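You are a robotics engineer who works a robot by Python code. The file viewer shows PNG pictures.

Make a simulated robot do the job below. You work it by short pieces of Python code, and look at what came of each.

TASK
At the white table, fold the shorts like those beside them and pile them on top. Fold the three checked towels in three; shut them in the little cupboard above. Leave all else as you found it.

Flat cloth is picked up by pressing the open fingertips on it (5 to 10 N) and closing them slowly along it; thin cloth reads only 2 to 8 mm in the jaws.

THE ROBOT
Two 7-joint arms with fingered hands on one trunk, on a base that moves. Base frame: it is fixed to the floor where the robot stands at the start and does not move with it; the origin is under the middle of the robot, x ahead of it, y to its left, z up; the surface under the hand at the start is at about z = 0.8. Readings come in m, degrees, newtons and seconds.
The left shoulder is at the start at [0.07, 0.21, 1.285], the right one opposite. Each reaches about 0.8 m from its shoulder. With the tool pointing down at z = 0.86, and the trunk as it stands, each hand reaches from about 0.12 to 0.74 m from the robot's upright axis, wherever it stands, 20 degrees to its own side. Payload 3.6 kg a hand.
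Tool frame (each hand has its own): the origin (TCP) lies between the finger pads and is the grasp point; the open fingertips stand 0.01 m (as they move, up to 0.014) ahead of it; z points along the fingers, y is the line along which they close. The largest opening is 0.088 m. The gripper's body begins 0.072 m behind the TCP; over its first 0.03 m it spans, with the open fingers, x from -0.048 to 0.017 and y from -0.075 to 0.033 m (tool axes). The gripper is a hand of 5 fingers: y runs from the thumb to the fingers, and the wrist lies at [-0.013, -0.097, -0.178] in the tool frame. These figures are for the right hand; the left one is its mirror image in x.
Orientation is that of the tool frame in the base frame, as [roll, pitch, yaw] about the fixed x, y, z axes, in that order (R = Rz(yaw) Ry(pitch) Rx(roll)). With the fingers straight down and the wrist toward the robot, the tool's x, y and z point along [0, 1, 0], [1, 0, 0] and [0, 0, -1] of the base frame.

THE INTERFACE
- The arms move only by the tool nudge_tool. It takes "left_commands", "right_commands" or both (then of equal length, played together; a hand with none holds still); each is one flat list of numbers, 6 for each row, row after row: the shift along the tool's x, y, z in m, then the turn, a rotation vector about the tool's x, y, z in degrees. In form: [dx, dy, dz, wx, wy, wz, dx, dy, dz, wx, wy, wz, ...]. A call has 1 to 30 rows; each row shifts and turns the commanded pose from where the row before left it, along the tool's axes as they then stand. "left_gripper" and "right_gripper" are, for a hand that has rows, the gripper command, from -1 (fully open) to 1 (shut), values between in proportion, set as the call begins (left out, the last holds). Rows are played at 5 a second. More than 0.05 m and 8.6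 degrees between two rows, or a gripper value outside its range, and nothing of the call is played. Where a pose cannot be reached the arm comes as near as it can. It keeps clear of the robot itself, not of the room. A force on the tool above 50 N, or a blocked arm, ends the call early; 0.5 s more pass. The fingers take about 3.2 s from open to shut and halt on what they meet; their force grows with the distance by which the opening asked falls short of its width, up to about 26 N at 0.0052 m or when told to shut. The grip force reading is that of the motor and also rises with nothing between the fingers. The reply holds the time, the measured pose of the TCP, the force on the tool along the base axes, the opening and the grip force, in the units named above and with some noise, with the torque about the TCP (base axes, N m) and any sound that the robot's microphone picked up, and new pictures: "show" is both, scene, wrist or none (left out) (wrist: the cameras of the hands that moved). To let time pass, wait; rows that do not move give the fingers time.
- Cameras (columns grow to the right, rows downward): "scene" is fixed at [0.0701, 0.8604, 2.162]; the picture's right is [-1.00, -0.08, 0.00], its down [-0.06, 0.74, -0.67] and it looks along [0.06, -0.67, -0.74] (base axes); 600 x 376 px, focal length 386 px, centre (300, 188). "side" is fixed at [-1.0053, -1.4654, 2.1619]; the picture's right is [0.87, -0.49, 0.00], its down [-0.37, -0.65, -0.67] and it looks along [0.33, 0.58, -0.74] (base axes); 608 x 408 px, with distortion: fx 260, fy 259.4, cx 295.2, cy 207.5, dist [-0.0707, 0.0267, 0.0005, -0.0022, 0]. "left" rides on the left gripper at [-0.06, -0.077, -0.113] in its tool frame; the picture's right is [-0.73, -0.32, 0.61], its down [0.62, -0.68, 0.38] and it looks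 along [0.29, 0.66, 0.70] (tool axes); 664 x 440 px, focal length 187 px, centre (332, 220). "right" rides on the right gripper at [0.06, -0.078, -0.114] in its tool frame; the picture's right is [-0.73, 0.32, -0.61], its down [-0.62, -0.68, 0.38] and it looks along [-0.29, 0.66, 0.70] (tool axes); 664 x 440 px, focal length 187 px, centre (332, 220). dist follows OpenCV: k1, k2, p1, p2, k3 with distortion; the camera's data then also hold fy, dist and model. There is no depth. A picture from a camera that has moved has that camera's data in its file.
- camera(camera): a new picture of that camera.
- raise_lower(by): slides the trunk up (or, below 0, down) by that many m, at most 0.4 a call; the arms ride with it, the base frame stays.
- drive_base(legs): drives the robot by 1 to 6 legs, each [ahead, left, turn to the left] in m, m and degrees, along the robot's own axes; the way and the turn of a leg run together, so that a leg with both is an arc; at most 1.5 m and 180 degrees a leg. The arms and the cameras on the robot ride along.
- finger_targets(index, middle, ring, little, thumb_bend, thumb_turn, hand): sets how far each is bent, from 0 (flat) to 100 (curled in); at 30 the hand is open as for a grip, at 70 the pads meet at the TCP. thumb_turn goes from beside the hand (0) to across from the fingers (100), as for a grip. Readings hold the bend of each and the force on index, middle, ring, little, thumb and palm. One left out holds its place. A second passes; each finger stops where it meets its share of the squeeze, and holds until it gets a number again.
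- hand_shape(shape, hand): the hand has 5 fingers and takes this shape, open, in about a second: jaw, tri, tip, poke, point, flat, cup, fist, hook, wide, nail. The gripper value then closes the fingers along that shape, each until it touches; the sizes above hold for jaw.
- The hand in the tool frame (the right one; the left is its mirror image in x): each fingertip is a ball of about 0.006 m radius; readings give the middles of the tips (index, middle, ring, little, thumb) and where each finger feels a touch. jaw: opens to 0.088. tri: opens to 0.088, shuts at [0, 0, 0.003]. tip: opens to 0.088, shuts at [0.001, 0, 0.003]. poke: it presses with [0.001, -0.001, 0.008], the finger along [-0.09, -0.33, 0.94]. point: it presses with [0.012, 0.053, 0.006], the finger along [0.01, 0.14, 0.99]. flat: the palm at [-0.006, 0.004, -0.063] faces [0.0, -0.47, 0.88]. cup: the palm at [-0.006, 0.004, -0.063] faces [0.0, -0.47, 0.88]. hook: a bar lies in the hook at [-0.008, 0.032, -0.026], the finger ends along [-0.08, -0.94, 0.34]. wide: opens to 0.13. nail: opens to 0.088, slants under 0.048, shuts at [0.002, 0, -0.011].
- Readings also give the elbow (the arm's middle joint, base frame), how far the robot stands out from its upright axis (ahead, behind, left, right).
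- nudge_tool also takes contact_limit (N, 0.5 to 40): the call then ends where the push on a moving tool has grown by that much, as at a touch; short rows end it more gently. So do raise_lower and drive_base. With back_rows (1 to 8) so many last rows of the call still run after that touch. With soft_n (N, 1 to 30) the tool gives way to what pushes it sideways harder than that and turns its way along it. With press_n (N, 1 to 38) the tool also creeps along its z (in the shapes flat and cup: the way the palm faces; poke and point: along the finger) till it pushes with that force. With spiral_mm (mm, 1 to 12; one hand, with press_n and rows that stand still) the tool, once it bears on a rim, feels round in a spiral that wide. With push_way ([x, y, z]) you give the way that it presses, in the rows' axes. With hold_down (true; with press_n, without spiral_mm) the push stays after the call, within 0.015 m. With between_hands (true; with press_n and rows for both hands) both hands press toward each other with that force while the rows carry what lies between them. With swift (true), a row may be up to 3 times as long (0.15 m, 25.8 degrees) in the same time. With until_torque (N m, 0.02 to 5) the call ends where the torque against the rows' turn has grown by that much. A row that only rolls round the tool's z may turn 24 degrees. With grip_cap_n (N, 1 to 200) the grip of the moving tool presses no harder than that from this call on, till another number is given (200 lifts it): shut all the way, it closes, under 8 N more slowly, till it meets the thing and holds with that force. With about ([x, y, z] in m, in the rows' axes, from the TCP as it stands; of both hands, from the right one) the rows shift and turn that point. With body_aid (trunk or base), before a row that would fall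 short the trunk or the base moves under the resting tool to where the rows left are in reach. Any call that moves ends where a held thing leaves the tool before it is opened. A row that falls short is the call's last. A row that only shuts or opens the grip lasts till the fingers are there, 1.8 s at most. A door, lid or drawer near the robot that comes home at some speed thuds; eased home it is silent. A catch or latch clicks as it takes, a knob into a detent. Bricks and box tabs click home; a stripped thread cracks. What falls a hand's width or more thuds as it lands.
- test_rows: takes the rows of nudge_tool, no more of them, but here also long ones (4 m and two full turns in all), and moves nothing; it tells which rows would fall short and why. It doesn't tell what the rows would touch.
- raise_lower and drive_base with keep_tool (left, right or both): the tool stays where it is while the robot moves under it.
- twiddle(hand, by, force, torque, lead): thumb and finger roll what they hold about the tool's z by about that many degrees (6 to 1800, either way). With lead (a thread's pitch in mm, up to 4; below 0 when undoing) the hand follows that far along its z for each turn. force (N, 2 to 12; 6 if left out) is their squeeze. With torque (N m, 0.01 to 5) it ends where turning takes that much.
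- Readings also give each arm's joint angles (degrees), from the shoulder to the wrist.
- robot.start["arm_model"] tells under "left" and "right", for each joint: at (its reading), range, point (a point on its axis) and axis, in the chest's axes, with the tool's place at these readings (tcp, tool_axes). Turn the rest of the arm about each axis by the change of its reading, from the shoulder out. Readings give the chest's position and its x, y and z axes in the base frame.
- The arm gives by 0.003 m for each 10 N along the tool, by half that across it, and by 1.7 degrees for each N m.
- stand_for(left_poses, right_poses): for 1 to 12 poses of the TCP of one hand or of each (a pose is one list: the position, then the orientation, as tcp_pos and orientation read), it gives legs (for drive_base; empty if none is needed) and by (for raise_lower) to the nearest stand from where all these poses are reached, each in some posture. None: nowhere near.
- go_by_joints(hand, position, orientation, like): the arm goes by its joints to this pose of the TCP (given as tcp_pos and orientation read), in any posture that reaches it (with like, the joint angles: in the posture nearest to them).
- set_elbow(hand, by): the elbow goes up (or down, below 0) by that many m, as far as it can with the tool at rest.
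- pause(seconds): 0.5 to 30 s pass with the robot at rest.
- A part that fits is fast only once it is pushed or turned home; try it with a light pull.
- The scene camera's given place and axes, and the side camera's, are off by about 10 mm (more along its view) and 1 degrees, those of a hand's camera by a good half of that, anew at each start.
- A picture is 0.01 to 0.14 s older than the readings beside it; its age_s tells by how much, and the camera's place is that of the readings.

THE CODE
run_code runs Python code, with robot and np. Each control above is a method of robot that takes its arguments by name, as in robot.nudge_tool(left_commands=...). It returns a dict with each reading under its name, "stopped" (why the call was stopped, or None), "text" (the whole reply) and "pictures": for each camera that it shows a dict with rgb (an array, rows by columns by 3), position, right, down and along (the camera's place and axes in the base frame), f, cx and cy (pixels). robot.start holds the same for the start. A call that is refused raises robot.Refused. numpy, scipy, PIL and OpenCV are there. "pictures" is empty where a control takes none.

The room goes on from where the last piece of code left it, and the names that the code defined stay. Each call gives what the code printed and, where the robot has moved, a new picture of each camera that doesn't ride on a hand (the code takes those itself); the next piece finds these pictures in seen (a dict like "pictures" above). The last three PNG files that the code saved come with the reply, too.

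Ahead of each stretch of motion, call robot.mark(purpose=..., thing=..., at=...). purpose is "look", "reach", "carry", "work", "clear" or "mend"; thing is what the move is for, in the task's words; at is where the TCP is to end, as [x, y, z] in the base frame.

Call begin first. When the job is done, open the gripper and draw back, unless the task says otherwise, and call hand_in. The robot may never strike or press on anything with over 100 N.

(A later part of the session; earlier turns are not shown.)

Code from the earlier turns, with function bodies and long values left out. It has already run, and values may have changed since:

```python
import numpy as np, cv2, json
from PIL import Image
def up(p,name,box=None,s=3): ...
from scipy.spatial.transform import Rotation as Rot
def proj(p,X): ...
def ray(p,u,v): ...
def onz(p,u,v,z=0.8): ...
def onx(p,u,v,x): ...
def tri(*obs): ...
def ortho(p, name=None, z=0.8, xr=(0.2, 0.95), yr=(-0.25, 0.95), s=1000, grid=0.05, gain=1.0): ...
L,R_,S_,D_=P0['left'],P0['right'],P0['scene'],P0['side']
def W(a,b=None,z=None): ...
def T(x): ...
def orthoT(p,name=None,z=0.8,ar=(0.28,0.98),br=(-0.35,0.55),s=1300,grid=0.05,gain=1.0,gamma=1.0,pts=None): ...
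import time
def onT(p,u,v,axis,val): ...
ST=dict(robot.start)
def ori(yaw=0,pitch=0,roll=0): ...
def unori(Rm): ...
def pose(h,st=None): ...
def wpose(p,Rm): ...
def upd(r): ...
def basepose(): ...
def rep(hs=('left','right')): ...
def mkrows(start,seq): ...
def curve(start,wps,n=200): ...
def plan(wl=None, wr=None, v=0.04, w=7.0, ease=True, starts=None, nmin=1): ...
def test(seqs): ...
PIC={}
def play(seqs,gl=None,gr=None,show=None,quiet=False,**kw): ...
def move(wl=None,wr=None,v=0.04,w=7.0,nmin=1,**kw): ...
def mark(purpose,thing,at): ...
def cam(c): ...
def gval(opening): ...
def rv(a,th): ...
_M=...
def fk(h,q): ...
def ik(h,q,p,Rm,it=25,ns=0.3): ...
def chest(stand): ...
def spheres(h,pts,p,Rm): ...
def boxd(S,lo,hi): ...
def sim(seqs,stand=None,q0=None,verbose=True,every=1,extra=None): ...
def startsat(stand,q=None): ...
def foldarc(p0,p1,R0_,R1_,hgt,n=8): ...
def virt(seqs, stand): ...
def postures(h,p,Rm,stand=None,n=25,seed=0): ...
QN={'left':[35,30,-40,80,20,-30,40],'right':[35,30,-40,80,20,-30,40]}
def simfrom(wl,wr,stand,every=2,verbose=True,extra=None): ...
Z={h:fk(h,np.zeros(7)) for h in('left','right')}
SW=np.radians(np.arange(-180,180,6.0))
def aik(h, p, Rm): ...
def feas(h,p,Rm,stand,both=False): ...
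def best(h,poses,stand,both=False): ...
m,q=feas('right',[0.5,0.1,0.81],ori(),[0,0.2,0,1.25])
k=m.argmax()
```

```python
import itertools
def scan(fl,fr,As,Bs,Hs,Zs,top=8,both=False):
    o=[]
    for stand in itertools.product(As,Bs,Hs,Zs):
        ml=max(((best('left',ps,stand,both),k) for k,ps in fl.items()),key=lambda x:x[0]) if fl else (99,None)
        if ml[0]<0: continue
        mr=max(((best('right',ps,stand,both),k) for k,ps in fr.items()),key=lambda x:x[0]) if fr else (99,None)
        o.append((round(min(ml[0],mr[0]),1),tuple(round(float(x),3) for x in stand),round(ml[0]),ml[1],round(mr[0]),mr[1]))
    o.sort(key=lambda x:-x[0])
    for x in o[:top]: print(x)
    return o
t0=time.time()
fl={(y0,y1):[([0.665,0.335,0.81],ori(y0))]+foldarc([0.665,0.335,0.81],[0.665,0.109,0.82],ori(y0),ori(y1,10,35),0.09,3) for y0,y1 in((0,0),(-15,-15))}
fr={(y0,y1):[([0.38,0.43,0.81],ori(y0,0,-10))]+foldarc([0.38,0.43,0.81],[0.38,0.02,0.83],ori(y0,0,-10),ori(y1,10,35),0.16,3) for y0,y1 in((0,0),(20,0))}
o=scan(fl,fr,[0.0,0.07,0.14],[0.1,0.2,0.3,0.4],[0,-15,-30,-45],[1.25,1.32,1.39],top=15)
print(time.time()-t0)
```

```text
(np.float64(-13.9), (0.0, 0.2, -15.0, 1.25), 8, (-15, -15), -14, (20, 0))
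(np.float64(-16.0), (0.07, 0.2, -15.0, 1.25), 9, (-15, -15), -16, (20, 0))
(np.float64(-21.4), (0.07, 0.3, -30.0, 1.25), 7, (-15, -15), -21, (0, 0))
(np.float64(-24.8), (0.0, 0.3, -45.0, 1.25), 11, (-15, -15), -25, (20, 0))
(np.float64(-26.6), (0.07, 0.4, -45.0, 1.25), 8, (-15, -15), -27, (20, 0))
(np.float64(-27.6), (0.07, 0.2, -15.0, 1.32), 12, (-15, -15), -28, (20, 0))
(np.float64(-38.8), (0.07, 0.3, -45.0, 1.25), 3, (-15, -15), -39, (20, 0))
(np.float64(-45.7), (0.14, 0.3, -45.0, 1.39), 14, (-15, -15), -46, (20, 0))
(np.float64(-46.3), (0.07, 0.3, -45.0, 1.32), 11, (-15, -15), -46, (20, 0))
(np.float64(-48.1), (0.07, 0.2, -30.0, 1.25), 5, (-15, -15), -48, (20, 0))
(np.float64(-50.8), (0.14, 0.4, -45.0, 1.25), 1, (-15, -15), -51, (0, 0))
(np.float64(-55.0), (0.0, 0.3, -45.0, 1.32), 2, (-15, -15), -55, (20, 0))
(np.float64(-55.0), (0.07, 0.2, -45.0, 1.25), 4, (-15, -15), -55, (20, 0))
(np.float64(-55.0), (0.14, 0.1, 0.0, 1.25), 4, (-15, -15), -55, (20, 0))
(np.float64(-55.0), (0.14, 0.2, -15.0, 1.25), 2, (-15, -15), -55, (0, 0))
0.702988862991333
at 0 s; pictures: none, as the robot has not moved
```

```python
def tilt(yaw,t,pitch=0): return Rot.from_euler('x',t,degrees=True).as_matrix()@ori(yaw,pitch)
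far=lambda ys,ts=(30,):{(y0,y1,t):[([0.665,0.335,0.81],ori(y0))]+foldarc([0.665,0.335,0.81],[0.665,0.109,0.82],ori(y0),tilt(y1,t),0.09,3) for y0 in ys for y1 in (y0,) for t in ts}
near=lambda ys,ts=(30,):{(y0,y1,t):[([0.38,0.43,0.81],ori(y0))]+foldarc([0.38,0.43,0.81],[0.38,0.02,0.83],ori(y0),tilt(y1,t),0.16,3) for y0 in ys for y1 in (y0,) for t in ts}
t0=time.time()
print('left far')
o=scan(far((0,-20,-45,-70,-90)),near((45,20,0,-20,-45)),[-0.07,0.0,0.07],[0.2,0.3,0.4,0.5],[0,-15,-30,-45],[1.25,1.32,1.39],top=10)
print('right far')
o=scan(near((-20,0,20,45,70,90)),far((0,20,45,70,90)),[-0.07,0.0,0.07,0.14],[-0.2,-0.1,0,0.1,0.2],[15,30,45,60],[1.25,1.32,1.39],top=10)
print(time.time()-t0)
```

```text
left far
(np.float64(14.0), (0.07, 0.4, -45.0, 1.25), 24, (-45, -45, 30), 14, (45, 45, 30))
(np.float64(7.1), (0.07, 0.3, -30.0, 1.25), 29, (-70, -70, 30), 7, (45, 45, 30))
(np.float64(3.5), (0.07, 0.3, -30.0, 1.32), 4, (-45, -45, 30), 9, (45, 45, 30))
(np.float64(3.3), (0.07, 0.2, -15.0, 1.25), 27, (-70, -70, 30), 3, (45, 45, 30))
(np.float64(-0.3), (0.07, 0.2, -15.0, 1.32), 16, (-45, -45, 30), 0, (45, 45, 30))
(np.float64(-8.5), (0.0, 0.3, -45.0, 1.25), 29, (-45, -45, 30), -9, (45, 45, 30))
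(np.float64(-11.8), (0.07, 0.3, -45.0, 1.32), 36, (-70, -70, 30), -12, (45, 45, 30))
(np.float64(-13.9), (0.07, 0.2, -30.0, 1.25), 30, (-70, -70, 30), -14, (45, 45, 30))
(np.float64(-14.9), (0.07, 0.3, -45.0, 1.25), 31, (-70, -70, 30), -15, (45, 45, 30))
(np.float64(-17.8), (0.0, 0.2, -30.0, 1.25), 31, (-45, -45, 30), -18, (45, 45, 30))
right far
(np.float64(-99.0), (-0.07, -0.2, 15.0, 1.25), 0, (20, 20, 30), -99, (0, 0, 30))
(np.float64(-99.0), (-0.07, -0.1, 15.0, 1.25), 14, (-20, -20, 30), -99, (0, 0, 30))
(np.float64(-99.0), (-0.07, -0.1, 15.0, 1.32), 8, (-20, -20, 30), -99, (0, 0, 30))
(np.float64(-99.0), (-0.07, -0.1, 30.0, 1.25), 5, (0, 0, 30), -99, (0, 0, 30))
(np.float64(-99.0), (-0.07, -0.1, 30.0, 1.32), 0, (20, 20, 30), -99, (0, 0, 30))
(np.float64(-99.0), (-0.07, 0.0, 15.0, 1.25), 9, (-20, -20, 30), -99, (0, 0, 30))
(np.float64(-99.0), (-0.07, 0.0, 15.0, 1.32), 11, (-20, -20, 30), -99, (0, 0, 30))
(np.float64(-99.0), (-0.07, 0.0, 15.0, 1.39), 9, (-20, -20, 30), -99, (0, 0, 30))
(np.float64(-99.0), (-0.07, 0.0, 30.0, 1.25), 3, (-20, -20, 30), -99, (0, 0, 30))
(np.float64(-99.0), (-0.07, 0.0, 30.0, 1.32), 0, (-20, -20, 30), -99, (0, 0, 30))
4.923065900802612
at 0 s; pictures: none, as the robot has not moved
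```

```python
up(S_,'a.png',(270,60,410,376),3)
for z in (1.35,1.38):
    print(z,[onz(S_,u,v,z).round(3) for u,v in((299,134),(351,132),(294,192),(350,192))])
# probe: right hand brought toward the chest (nothing moves)
for z in (1.2,1.1,1.0,0.9,0.81):
    s=plan(None,[(T([0.45,-0.05,z]),ori(-14+60)),(T([0.1,0.0,z]),ori(-14+80))],v=0.04,w=12,ease=False)
    t=test(s).split('\n')[0]; print(z,t[:260]); 
    import re
    mm=re.search(r'\(row (\d+)',t)
    if mm and len(s['right'])<=30: print('   at',W(s['right'][int(mm.group(1))-1][0]))
```

```text
1.35 [array([ 0.155, -0.114,  1.35 ]), array([-0.014, -0.138,  1.35 ]), array([0.148, 0.14 , 1.35 ]), array([-0.01 ,  0.127,  1.35 ])]
1.38 [array([ 0.152, -0.078,  1.38 ]), array([-0.011, -0.101,  1.38 ]), array([0.145, 0.166, 1.38 ]), array([-0.007,  0.154,  1.38 ])]
1.2 right hand would fall short: row 10, 11, 12, 13, 14 (row 10: joint 4 at its end (1 is at the shoulder); short by 0.038 m and 2.0 degrees; no clear posture reaches the last pose from here; it does with the base -0.071 m ahead and 0.071 to the left and the trunk
   at [ 0.2569 -0.0246  1.2   ]
1.1 right hand would fall short: row 11, 12, 13, 14, 15, 16 (row 11: joint 4 at its end (1 is at the shoulder); short by 0.03 m and 1.0 degrees; no clear posture reaches the last pose from here; it does with the base 0.0 m ahead and 0.1 to the left and the trunk m
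   at [ 0.2869 -0.0287  1.1   ]
1.0 right hand would fall short: row 14, 15, 16, 17, 18 (row 14: joint 4 at its end (1 is at the shoulder); short by 0.034 m and 1.0 degrees; no clear posture reaches the last pose from here; it does with the base -0.1 m ahead and 0.0 to the left and the trunk mov
   at [ 0.2525 -0.023   1.    ]
0.9 right hand would fall short: row 20 (row 20: joint 4 at its end (1 is at the shoulder); short by 0.03 m and 1.0 degrees; the last pose is in reach with the trunk moved by 0.05 m; with body_aid the robot looks for a place from which the rows are in reach)
   at [0.1 0.  0.9]
0.81 every row is in reach
at 0 s; pictures: scene, side, a.png
```

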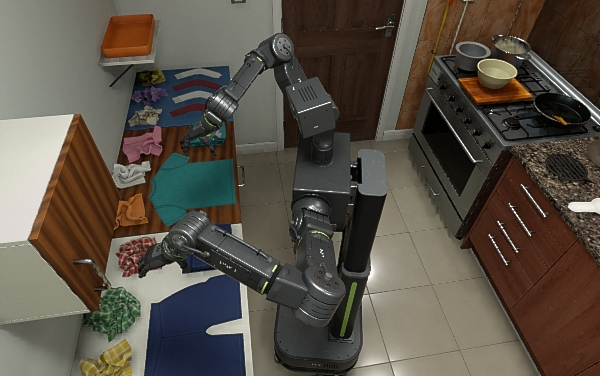

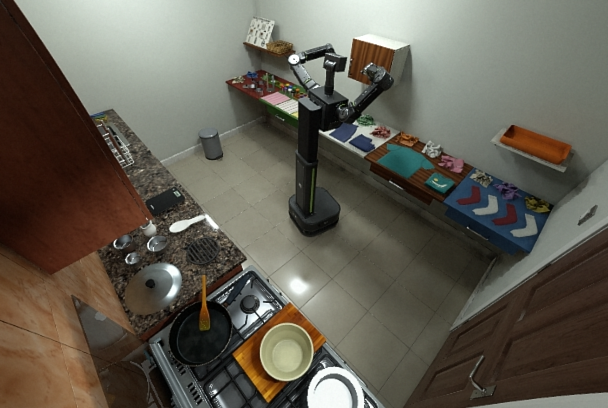

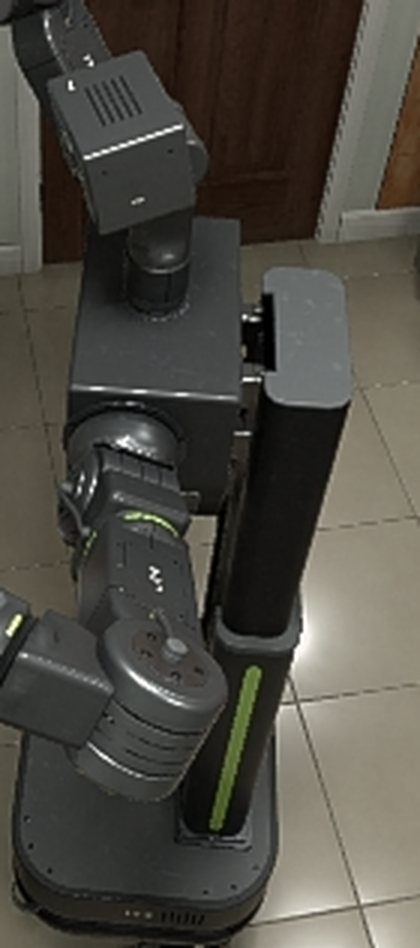

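```python
GF=np.array([0.664,0.335,0.81]);GN=np.array([0.373,0.425,0.81])
def ph1(x):
    yl0,yl1,yr0,yr1=x[4:]
    wl=[(GF,ori(yl0))]+foldarc(GF,[0.664,0.105,0.82],ori(yl0),tilt(yl1,35),0.09,6)
    wr=[(GN,ori(yr0))]+foldarc(GN,[0.373,0.015,0.83],ori(yr0),tilt(yr1,35),0.16,6)
    return wl,wr
def sc(x):
    wl,wr=ph1(x); return min(best('left',wl,x[:4]),best('right',wr,x[:4]))-0.1*abs(x[4]-x[5])-0.1*abs(x[6]-x[7])-0.03*abs(x[2])-0.05*max(0,x[6]-45)-0.05*max(0,-x[4]-45)
rng=np.random.default_rng(0); x=np.array([0.07,0.4,-45,1.285,-45,-45,45,45.]); f=sc(x)
for k in range(900):
    y=x+rng.normal(size=8)*[0.02,0.02,3,0.0,4,4,4,4]*rng.uniform(0.2,1.5); g=sc(y)
    if g>f: x,f=y,g
print(x,f); wl,wr=ph1(x); print(best('left',wl,x[:4]),best('right',wr,x[:4]))
for h,w_ in(('left',wl),('right',wr)):
    for p,Rm in w_:
        m,q=feas(h,p,Rm,x[:4]); k=m.argmax(); ok=np.degrees(SW[m>3]); print(h,p,round(m[k]),np.degrees(SW[k]).round(),q[0,k].round(),ok.min().round(),ok.max().round())
X1=x.copy()
```

```text
[  0.1099   0.3613 -37.5727   1.285  -54.5766 -50.918   68.4537  41.0773] 14.96891637647656
21.653304696550997 20.851104591065855
left [0.664 0.335 0.81 ] 48 84.0 [ 10.  58. -42.  96.  40. -32.  20.] -126.0 132.0
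left [0.664  0.3196 0.8557] 41 96.0 [ 40.  66. -75. 103.  38. -39.  39.] -132.0 126.0
left [0.664  0.2775 0.8904] 34 102.0 [  70.   60. -103.  104.   43.  -47.   48.] 42.0 126.0
left [0.664 0.22  0.905] 29 108.0 [  83.   45. -115.   97.   52.  -52.   53.] 60.0 132.0
left [0.664  0.1625 0.8954] 26 114.0 [  86.   29. -121.   82.   63.  -54.   51.] 72.0 132.0
left [0.664  0.1204 0.8643] 25 114.0 [  80.   15. -120.   61.   70.  -56.   42.] -24.0 138.0
left [0.664 0.105 0.82 ] 22 108.0 [  69.    2. -114.   34.   72.  -59.   28.] -30.0 138.0
right [0.373 0.425 0.81 ] 21 42.0 [ 31.  -2. -96.  89.  39. -52. -13.] 36.0 102.0
right [0.373  0.3975 0.8913] 27 54.0 [ 43.   4. -97. 106.  45. -53.   2.] 30.0 120.0
right [0.373  0.3225 0.9536] 25 60.0 [ 48.  19. -88. 119.  57. -53.   0.] 30.0 144.0
right [0.373 0.22  0.98 ] 23 60.0 [ 42.  34. -70. 121.  77. -56. -18.] 36.0 132.0
right [0.373  0.1175 0.9636] 34 78.0 [ 50.  48. -76. 110. 107. -47. -44.] 42.0 114.0
right [0.373  0.0425 0.9087] 30 90.0 [ 53.  48. -85.  90. 134. -49. -71.] 48.0 108.0
right [0.373 0.015 0.83 ] 21 84.0 [ 40.  39. -74.  65. 137. -60. -83.] 48.0 138.0
at 0 s; pictures: none, as the robot has not moved
```

```python
S1=[0.10,0.36,-37,1.285]
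def cur_stand(): return list(basepose())+[ST['chest position'][2]]
def jpath(h,q1,n=12):
    c,C=chest(cur_stand()); q0=np.array(ST[h+'_joint angles'])
    for t in np.linspace(0,1,n):
        p,Rm,pts,_=fk(h,q0+(np.array(q1)-q0)*t); p=C@p+c;Rm=C@Rm; Sp=spheres(h,pts@C.T+c,p,Rm)
        print(h,round(t,2),p.round(3),unori(Rm).round(),'elb',(C@pts[3]+c).round(2),'cup',round(boxd(Sp,[0.64,-0.09,1.224],[0.93,0.31,1.545]),3))
def pick_q(h,p,Rm,stand=None,sw=None):
    m,q=feas(h,p,Rm,stand or cur_stand()); k=m.argmax() if sw is None else np.abs(np.degrees(SW)-sw).argmin(); return q[0,k],m[k]
rdyL=virt({'left':[(GF+[-0.02,0.01,0.13],ori(-50))]},S1)['left'][0]
rdyR=virt({'right':[(np.array([0.38,0.2,0.97]),ori(45))]},S1)['right'][0]
qL,m=pick_q('left',*rdyL,sw=84); print(rdyL[0],qL,m); jpath('left',qL)
qR,m=pick_q('right',*rdyR,sw=66); print(rdyR[0],qR,m); jpath('right',qR)
print(test(plan(None,[rdyR])))
```

```text
[0.5075 0.1978 0.9402] [  3.6948  70.4685 -25.4198 118.4823  44.527  -48.2725  30.5843] 25.51768328541715
left 0.0 [0.493 0.281 1.332] [-14.   0.   0.] elb [0.16 0.46 1.43] cup 0.095
left 0.09 [0.51  0.289 1.297] [-14.  -0.   0.] elb [0.17 0.47 1.41] cup 0.077
left 0.18 [0.525 0.294 1.261] [-14.  -1.   1.] elb [0.19 0.47 1.39] cup 0.063
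left 0.27 [0.536 0.296 1.223] [-14.  -1.   1.] elb [0.2  0.48 1.37] cup 0.051
left 0.36 [0.544 0.295 1.185] [-15.  -1.   2.] elb [0.21 0.48 1.34] cup 0.045
left 0.45 [0.548 0.29  1.146] [-16.  -2.   2.] elb [0.22 0.48 1.32] cup 0.052
left 0.55 [0.55  0.283 1.108] [-17.  -2.   2.] elb [0.22 0.48 1.3 ] cup 0.065
left 0.64 [0.547 0.272 1.071] [-19.  -2.   2.] elb [0.23 0.48 1.27] cup 0.091
left 0.73 [0.542 0.258 1.035] [-21.  -2.   2.] elb [0.23 0.47 1.25] cup 0.115
left 0.82 [0.534 0.241 1.001] [-23.  -1.   1.] elb [0.23 0.47 1.22] cup 0.136
left 0.91 [0.522 0.221 0.969] [-25.  -1.   1.] elb [0.23 0.46 1.2 ] cup 0.158
left 1.0 [0.508 0.198 0.941] [-27.   0.  -0.] elb [0.22 0.46 1.17] cup 0.183
[ 0.3203 -0.0382  0.9702] [ 51.6374  31.7858 -80.3679 126.2144  52.1758 -62.5461   7.6684] 17.785643695268305
right 0.0 [ 0.42  -0.144  1.317] [-14.   0.   0.] elb [ 0.14 -0.36  1.53] cup 0.185
right 0.09 [ 0.424 -0.136  1.275] [-5. -4. -3.] elb [ 0.17 -0.37  1.5 ] cup 0.174
right 0.18 [ 0.424 -0.128  1.234] [ 5. -7. -5.] elb [ 0.2  -0.38  1.47] cup 0.167
right 0.27 [ 0.421 -0.119  1.195] [ 14. -10.  -5.] elb [ 0.23 -0.39  1.44] cup 0.166
right 0.36 [ 0.414 -0.108  1.158] [ 23. -12.  -4.] elb [ 0.24 -0.4   1.4 ] cup 0.175
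right 0.45 [ 0.405 -0.097  1.124] [ 32. -12.  -3.] elb [ 0.25 -0.4   1.36] cup 0.186
right 0.55 [ 0.394 -0.086  1.092] [ 40. -12.  -1.] elb [ 0.26 -0.41  1.31] cup 0.203
right 0.64 [ 0.382 -0.075  1.064] [ 48. -10.   0.] elb [ 0.26 -0.41  1.27] cup 0.225
right 0.73 [ 0.368 -0.065  1.037] [54. -8.  1.] elb [ 0.25 -0.41  1.23] cup 0.245
right 0.82 [ 0.353 -0.055  1.013] [60. -5.  1.] elb [ 0.24 -0.41  1.19] cup 0.262
right 0.91 [ 0.338 -0.046  0.991] [64. -3.  1.] elb [ 0.22 -0.41  1.15] cup 0.279
right 1.0 [ 0.321 -0.039  0.971] [68. -0. -0.] elb [ 0.2  -0.41  1.12] cup 0.3
every row is in reach
right fingertips at the last pose, as now bent (base frame): [[0.321, 0.089, 0.969], [0.335, 0.088, 0.968], [0.348, 0.086, 0.971], [0.361, 0.082, 0.987], [0.311, -0.01, 0.97]]
at 0 s; pictures: scene, side
```

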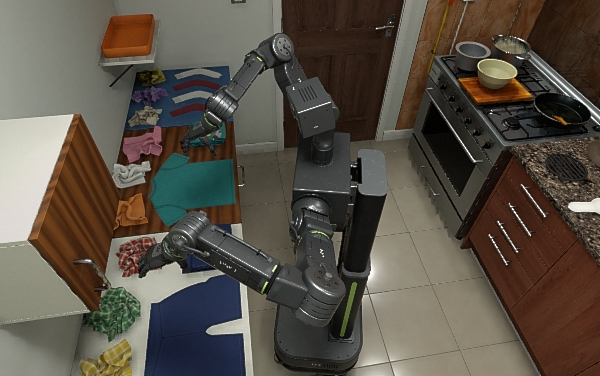

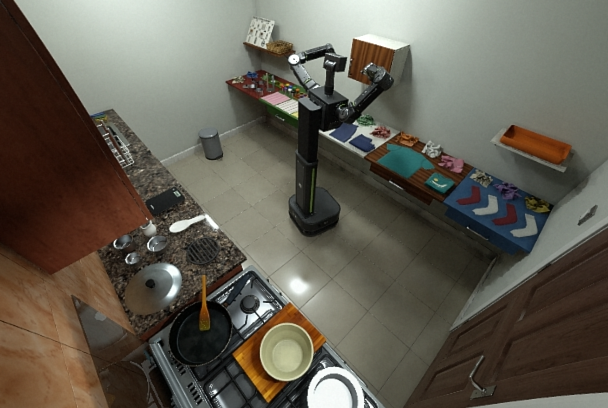

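```python
def gobj(h,p,Rm,like=None):
    w_=wpose(p,Rm); kw=dict(hand=h,position=w_[:3],orientation=w_[3:])
    if like is not None: kw['like']=[float(x) for x in like]
    r=upd(robot.go_by_joints(**kw)); return r
qL,m=pick_q('left',*rdyL,sw=72); print(qL,m)
mark('reach','shorts',GF)
r=gobj('left',*rdyL,qL); print(r['text'][:300])
mark('reach','shorts',GN)
r=gobj('right',*rdyR,qR)
rep()
P1={c:cam(c) for c in('left','right','scene')}
up(P1['left'],'a.png',None,2);up(P1['right'],'b.png',None,2)
```

```text
[ -4.0975  60.8917 -11.7742 118.4823  44.6212 -55.6805  21.0795] 25.319470936858153
clock: 2.8
left_tcp_pos: [0.445, 0.3151, 0.9399]
left_orientation: [180.0, 0.2, 76.9]
left_force: [0.5, -0.6, 0.3]
left_ft_torque: [0.06, 0.07, 0.01]
left_opening: 0.0878
left_gripper_force: 0.1
left_shape: jaw
left_bend: [30.0, 30.0, 30.0, 30.0, 30.0, 97.0]
left_finger forces: [0.0, 0.0, 0.0, 0.0, 
t 6.5 stopped None base [ -0.      0.002 -14.2  ] chestz 1.2845
  left [0.5078 0.1979 0.9404] ypr [-27.1  -0.   -0.2] F [ 0.4 -0.3  1. ] open 0.0878 gf 0.1 ff [0.0, 0.0, 0.0, 0.0, 0.0, 0.1] elb [0.201 0.441 1.13 ] q [-3.9, 61.2, -11.8, 118.9, 44.7, -55.9, 21.4]
  right [ 0.3211 -0.0376  0.9703] ypr [67.8 -0.1  0.1] F [ 0.2 -0.3 -0.5] open 0.0878 gf 0.0 ff [0.0, 0.1, 0.1, 0.0, 0.0, 0.0] elb [ 0.195 -0.406  1.115] q [51.0, 31.6, -79.7, 126.6, 51.9, -63.2, 7.9]
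at 6 s; pictures: scene, side, a.png, b.png
```

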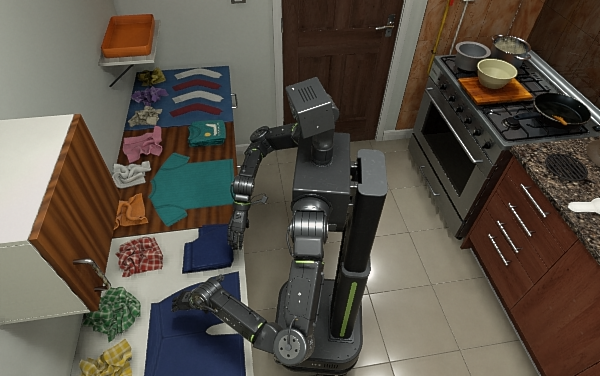

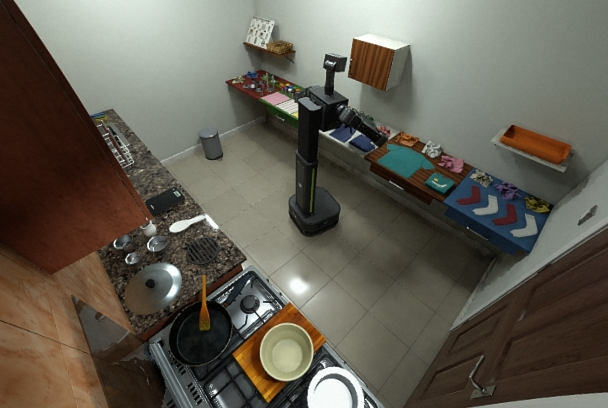

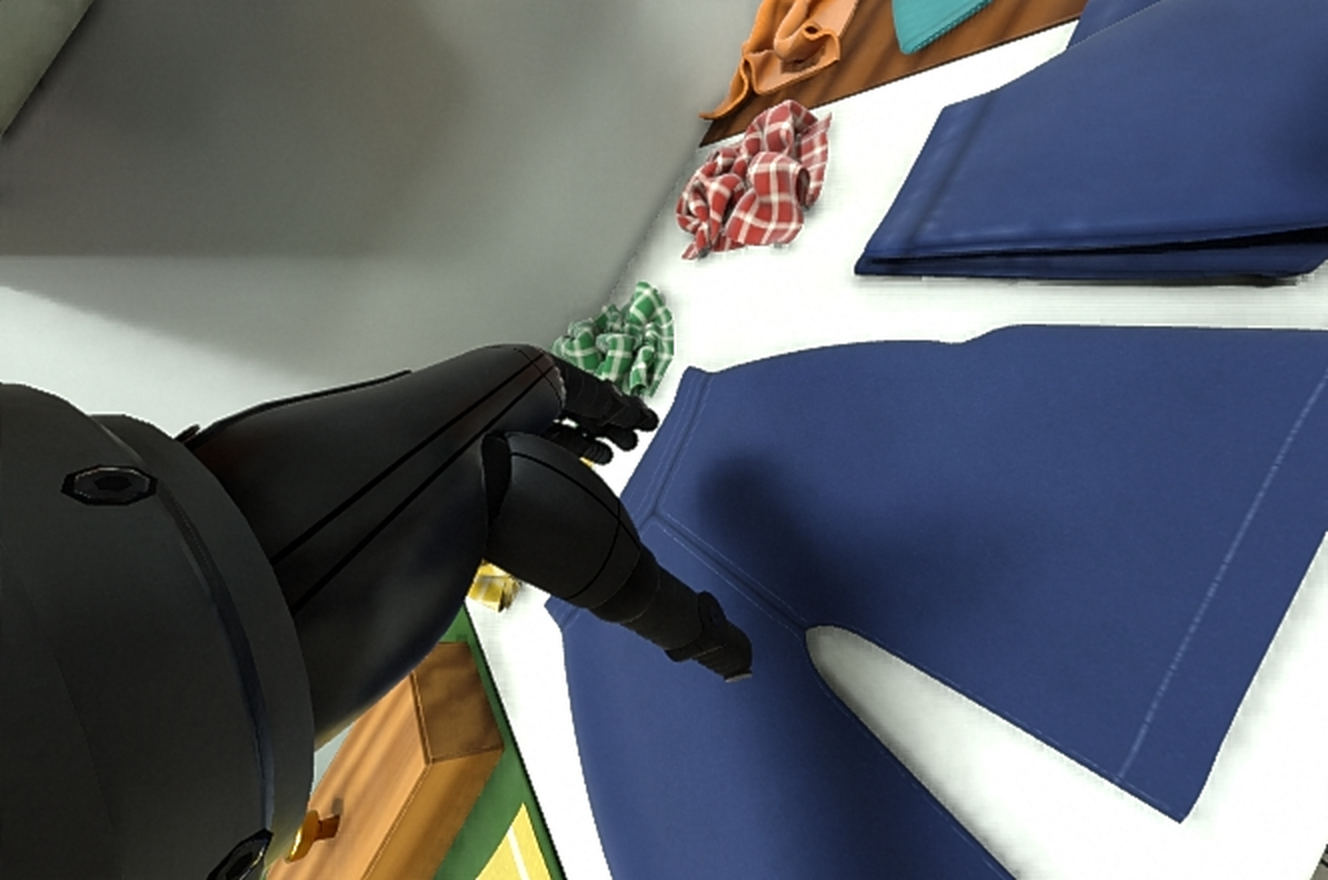

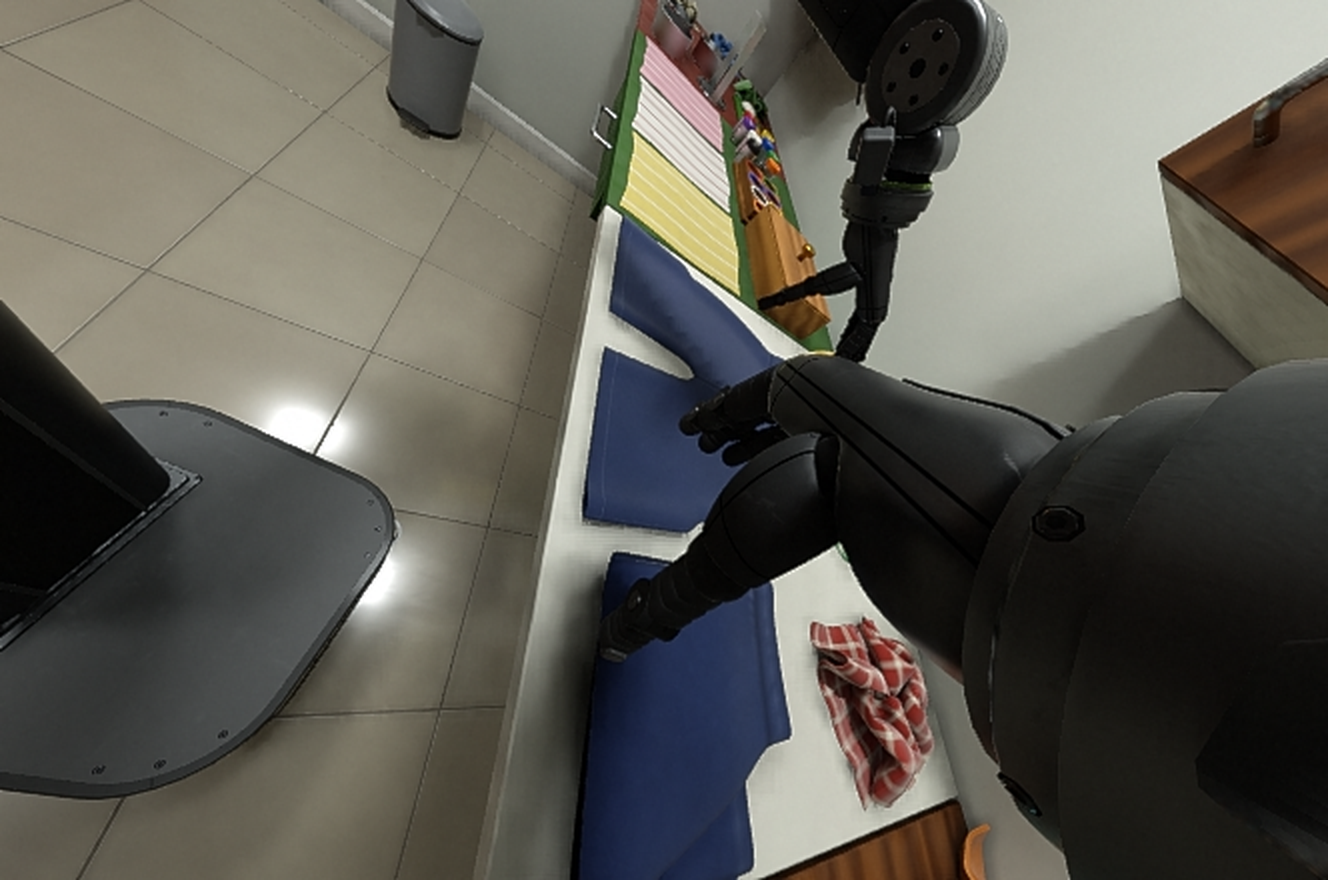

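```python
def upg(p,name,box,s,gain=1.0,gamma=0.6):
    im=np.asarray(p['rgb']).astype(float)[box[1]:box[3],box[0]:box[2]]
    im=np.clip(255*(im*gain/255)**gamma,0,255).astype(np.uint8)
    Image.fromarray(im).resize((int(im.shape[1]*s),int(im.shape[0]*s)),Image.LANCZOS).save(name)
upg(P1['left'],'a.png',(420,0,664,170),5,1.5,0.55)
upg(P1['right'],'b.png',(270,240,420,440),5,2.0,0.55)
upg(P1['scene'],'c.png',(100,215,260,376),7,1.3,0.7)
```

```text
at 6 s; pictures: a.png, b.png, c.png
```

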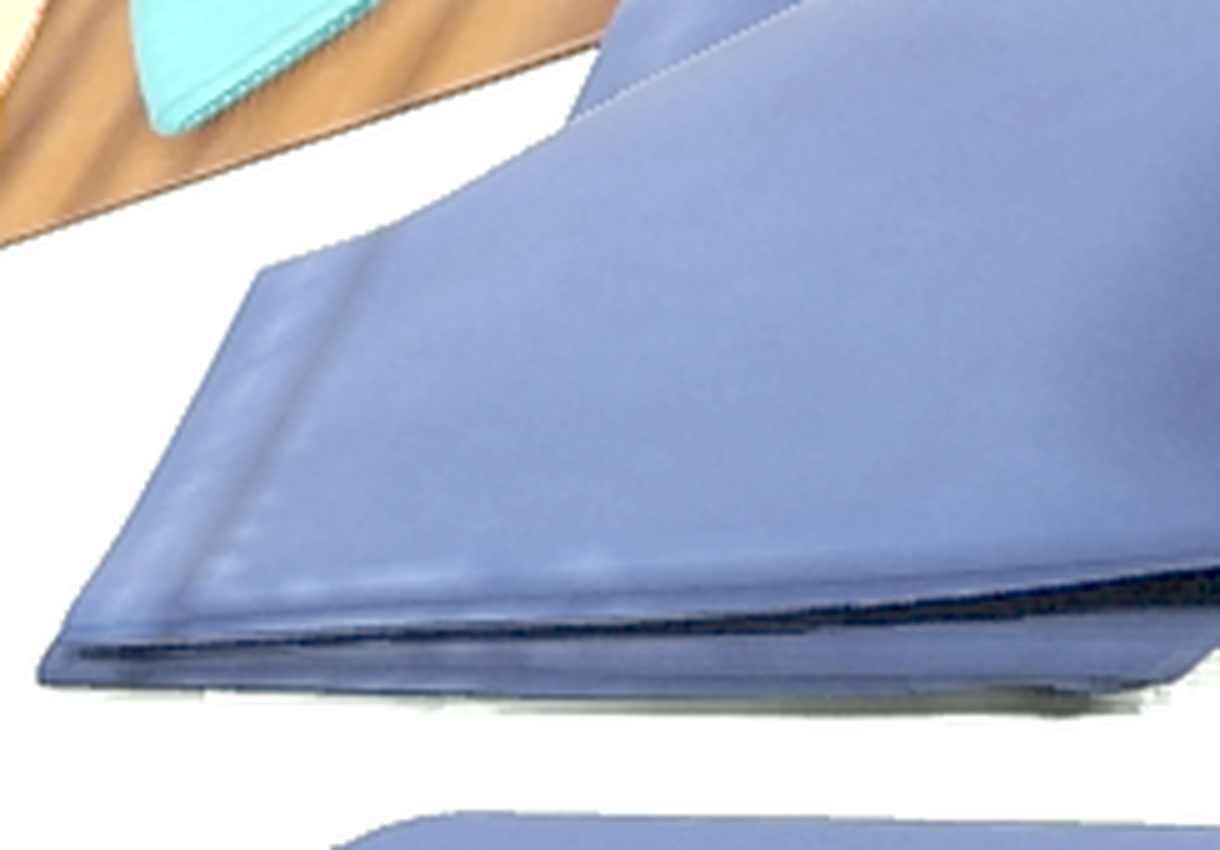

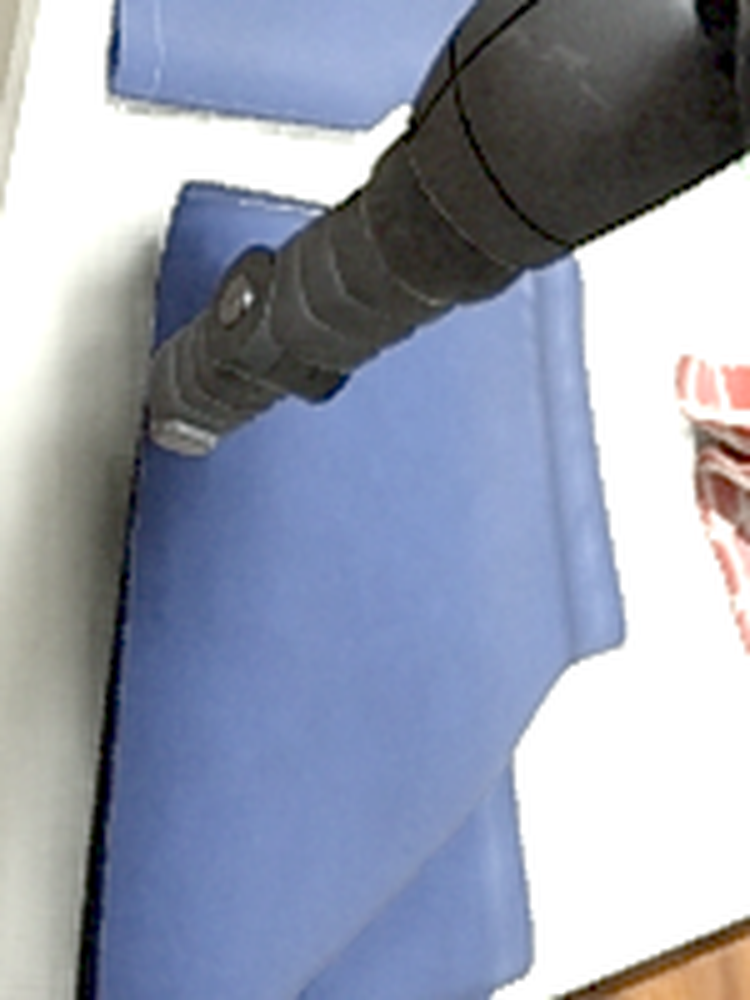

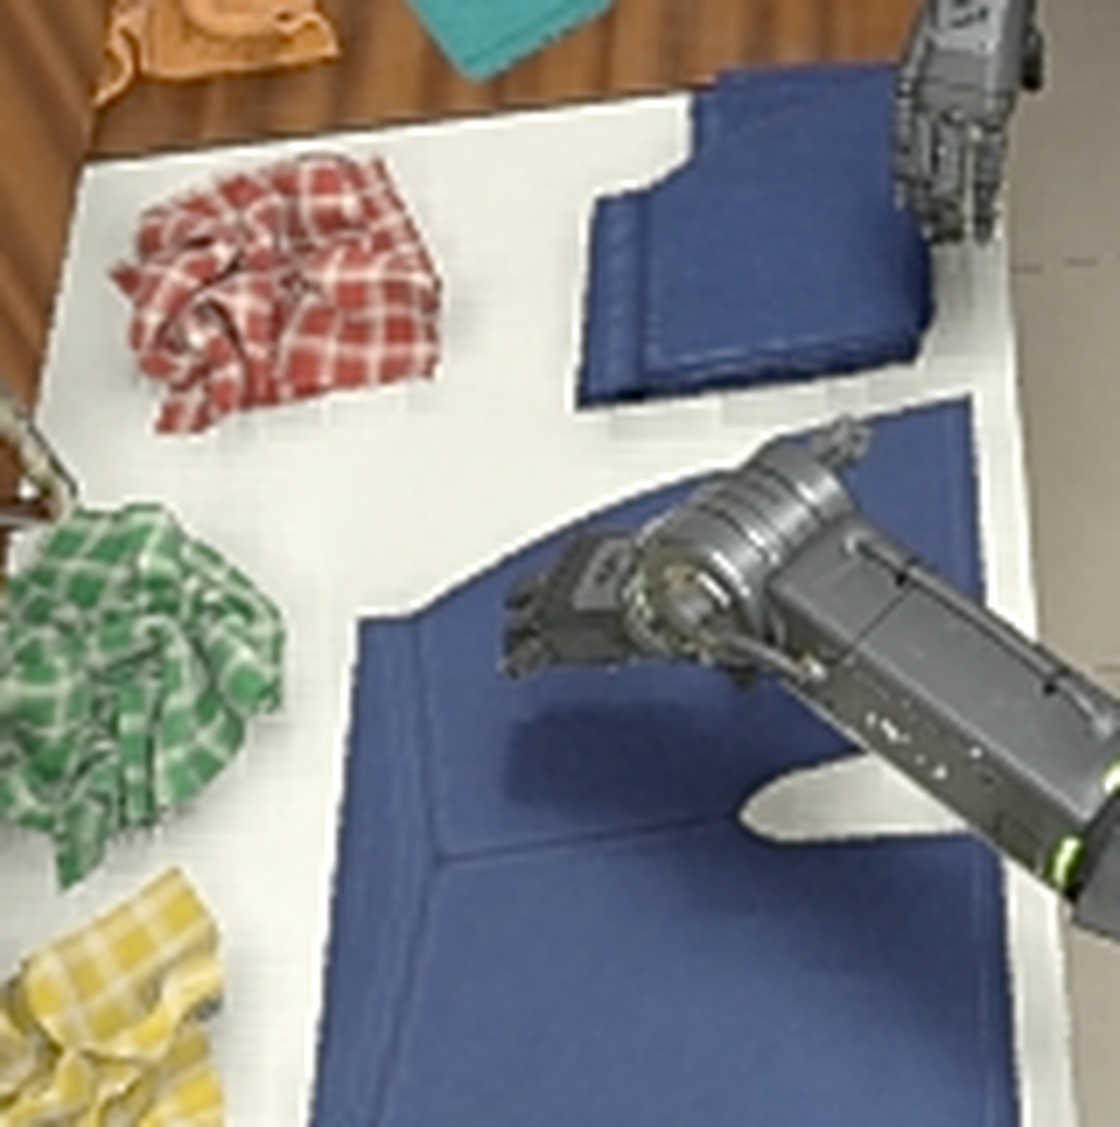

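```python
L1,R1=P1['left'],P1['right']
def triT(*obs):
    X,e=tri(*obs); return T(X).round(4),[x.tolist() for x in e]
print('WR',triT((L1,420+263/5,270/5),(R1,270+624/5,240+640/5),(R_,140+838/8,220+268/8),(L,480+425/7,125+267/7)))
print('WL low',triT((L1,420+40/5,682/5),(L,480+137/7,125+548/7),(R_,140+485/8,220+130/8)))
print('hem1',triT((R1,270+530/5,240+965/5),(R_,140+958/8,220+468/8)))
print('FL top',triT((R1,270+185/5,240+185/5),(R_,140+138/8,220+742/8),(L,480+965/7,125+817/7)))
print('waistR',triT((L1,688/2,368/2),(L,875/2,430/2),(R_,358/2,380/2)))
print('waistL',triT((L1,547/2,603/2),(L,768/2,547/2),(R_,94/2,261/2)))
print('hemRin',triT((L1,1183/2,821/2),(R1,605/2,348/2),(L,1079/2,660/2)))
print('hemRout',triT((R1,583/2,519/2),(L,1228/2,527/2),(R_,268/2,637/2)))
print('hemLout',triT((R1,624/2,217/2),(L,911/2,810/2)))
print('crotch',triT((L1,806/2,630/2),(L,940/2,582/2),(R_,92/2,454/2)))
orthoT(L1,'a.png',z=0.803);orthoT(R1,'b.png',z=0.803,gamma=0.7);
```

```text
WR (array([ 0.5615, -0.1481,  0.8328]), [[-0.5, -2.2], [-0.1, 4.4], [-2.0, 0.2], [-1.9, 0.6]])
WL low (array([ 0.5753, -0.0269,  0.8022]), [[0.4, -0.4], [-1.0, -0.3], [-0.4, 0.6]])
hem1 (array([ 0.5106, -0.2168,  0.8292]), [[0.3, 7.0], [-1.8, -1.1]])
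FL top (array([ 0.3726, -0.0287,  0.8422]), [[-0.8, 3.7], [-5.0, 0.5], [-0.9, -2.0]])
waistR (array([0.6841, 0.0868, 0.8051]), [[2.4, -0.8], [-0.7, -0.3], [-1.0, -0.9]])
waistL (array([0.6799, 0.3493, 0.8153]), [[1.6, -0.5], [0.1, -0.3], [-2.1, -1.6]])
hemRin (array([0.3547, 0.1952, 0.8104]), [[-2.6, -6.8], [-1.4, -2.1], [-1.6, -1.0]])
hemRout (array([0.3552, 0.0024, 0.8167]), [[-1.4, 1.6], [-1.9, -2.8], [-4.4, 0.9]])
hemLout (array([0.358 , 0.4432, 0.8066]), [[-0.9, -1.3], [-1.1, -2.3]])
crotch (array([0.4838, 0.2213, 0.8002]), [[2.2, -3.9], [-1.4, 0.1], [-3.0, 0.1]])
at 6 s; pictures: a.png, b.png
```

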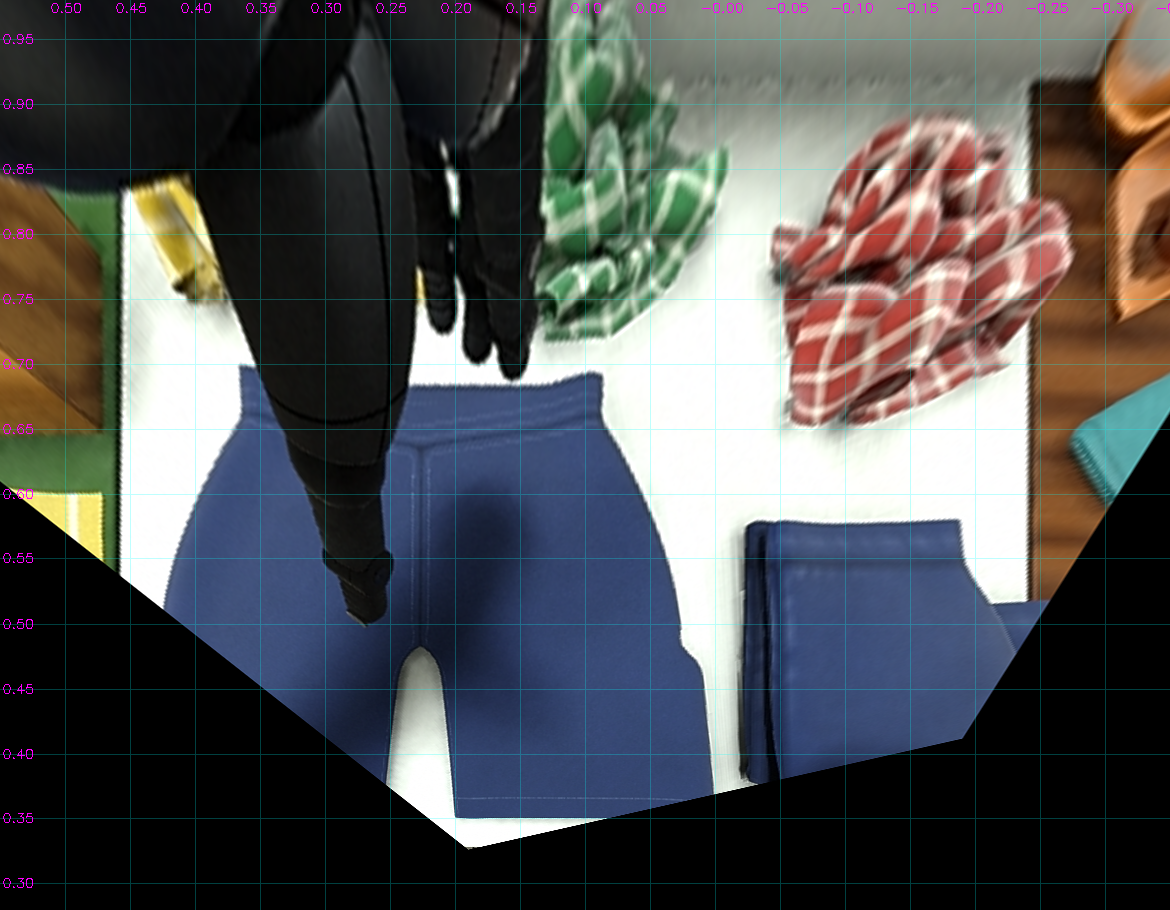

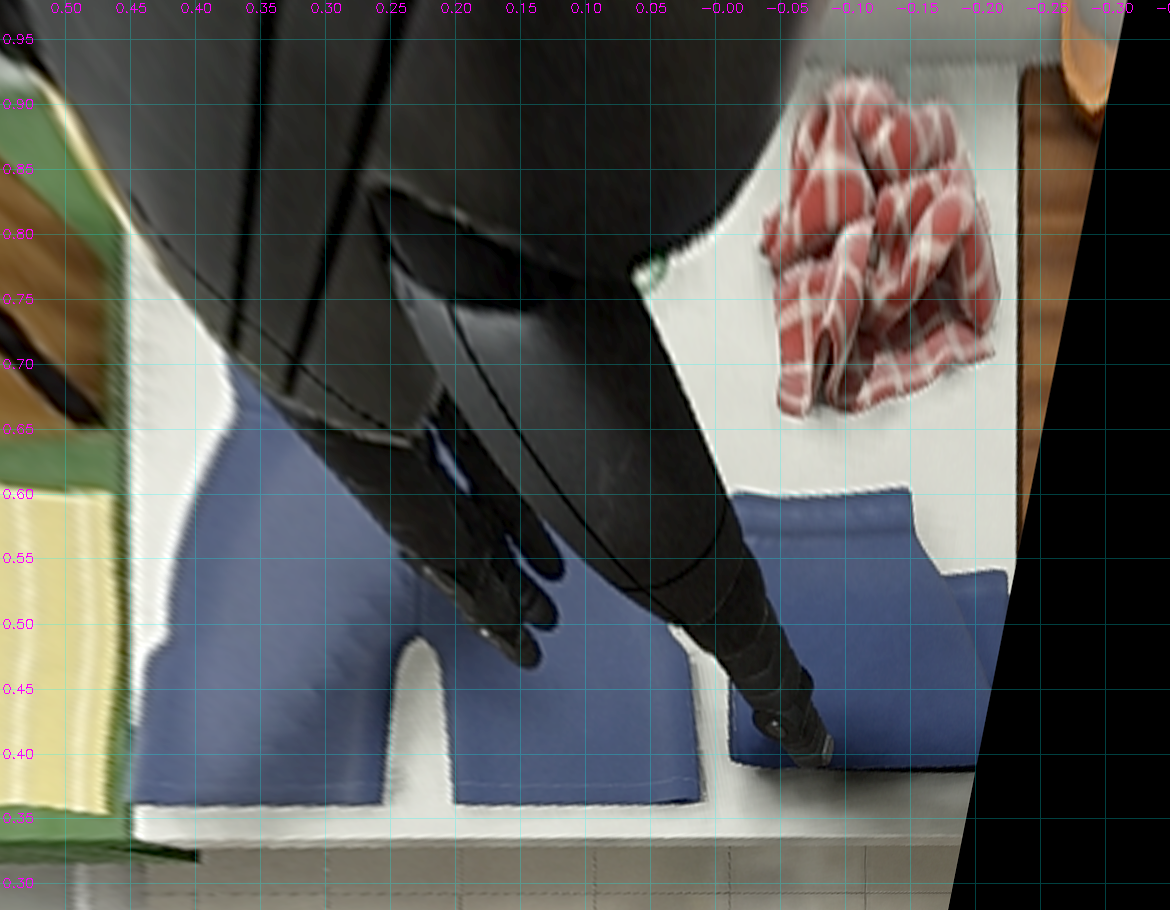

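```python
def drive_to(stand,**kw):
    a,b,hd=basepose(); d=np.array([stand[0]-a,stand[1]-b]); dth=stand[2]-hd
    ang=np.radians(hd+dth/2); k=np.sinc(np.radians(dth/2)/np.pi)
    v=np.array([[np.cos(ang),np.sin(ang)],[-np.sin(ang),np.cos(ang)]])@d/k
    r=upd(robot.drive_base(legs=[[float(v[0]),float(v[1]),float(dth)]],**kw)); PIC.update(r['pictures']); return r
mark('reach','shorts',GF)
r=drive_to(S1); print(r['text'][:200]); rep()
P2={c:cam(c) for c in('left','right','scene')}
up(P2['left'],'a.png',None,2);up(P2['right'],'b.png',None,2)
```

```text
clock: 9.5
left_tcp_pos: [0.5397, 0.4891, 0.9401]
left_orientation: [-180.0, 0.2, 54.6]
left_force: [0.4, 0.4, 0.3]
left_ft_torque: [-0.05, 0.07, -0.05]
left_opening: 0.0878
left_gripper_force: 0.1
le
t 9.5 stopped None base [  0.0981   0.3557 -36.2   ] chestz 1.2845
  left [0.642  0.344  0.9401] ypr [-49.4  -0.   -0.2] F [0.5 0.3 0.3] open 0.0878 gf 0.1 ff [0.0, 0.1, 0.0, 0.1, 0.0, 0.1] elb [0.45  0.684 1.13 ] q [-3.9, 61.2, -11.8, 118.9, 44.7, -55.9, 21.4]
  right [0.3793 0.1967 0.9699] ypr [45.5 -0.2  0.1] F [-0.3 -0.8 -0.5] open 0.0878 gf 0.1 ff [0.0, 0.1, 0.0, 0.1, 0.0, 0.0] elb [ 0.123 -0.097  1.115] q [51.0, 31.7, -79.7, 126.7, 51.9, -63.2, 7.9]
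at 9 s; pictures: scene, side, a.png, b.png
```

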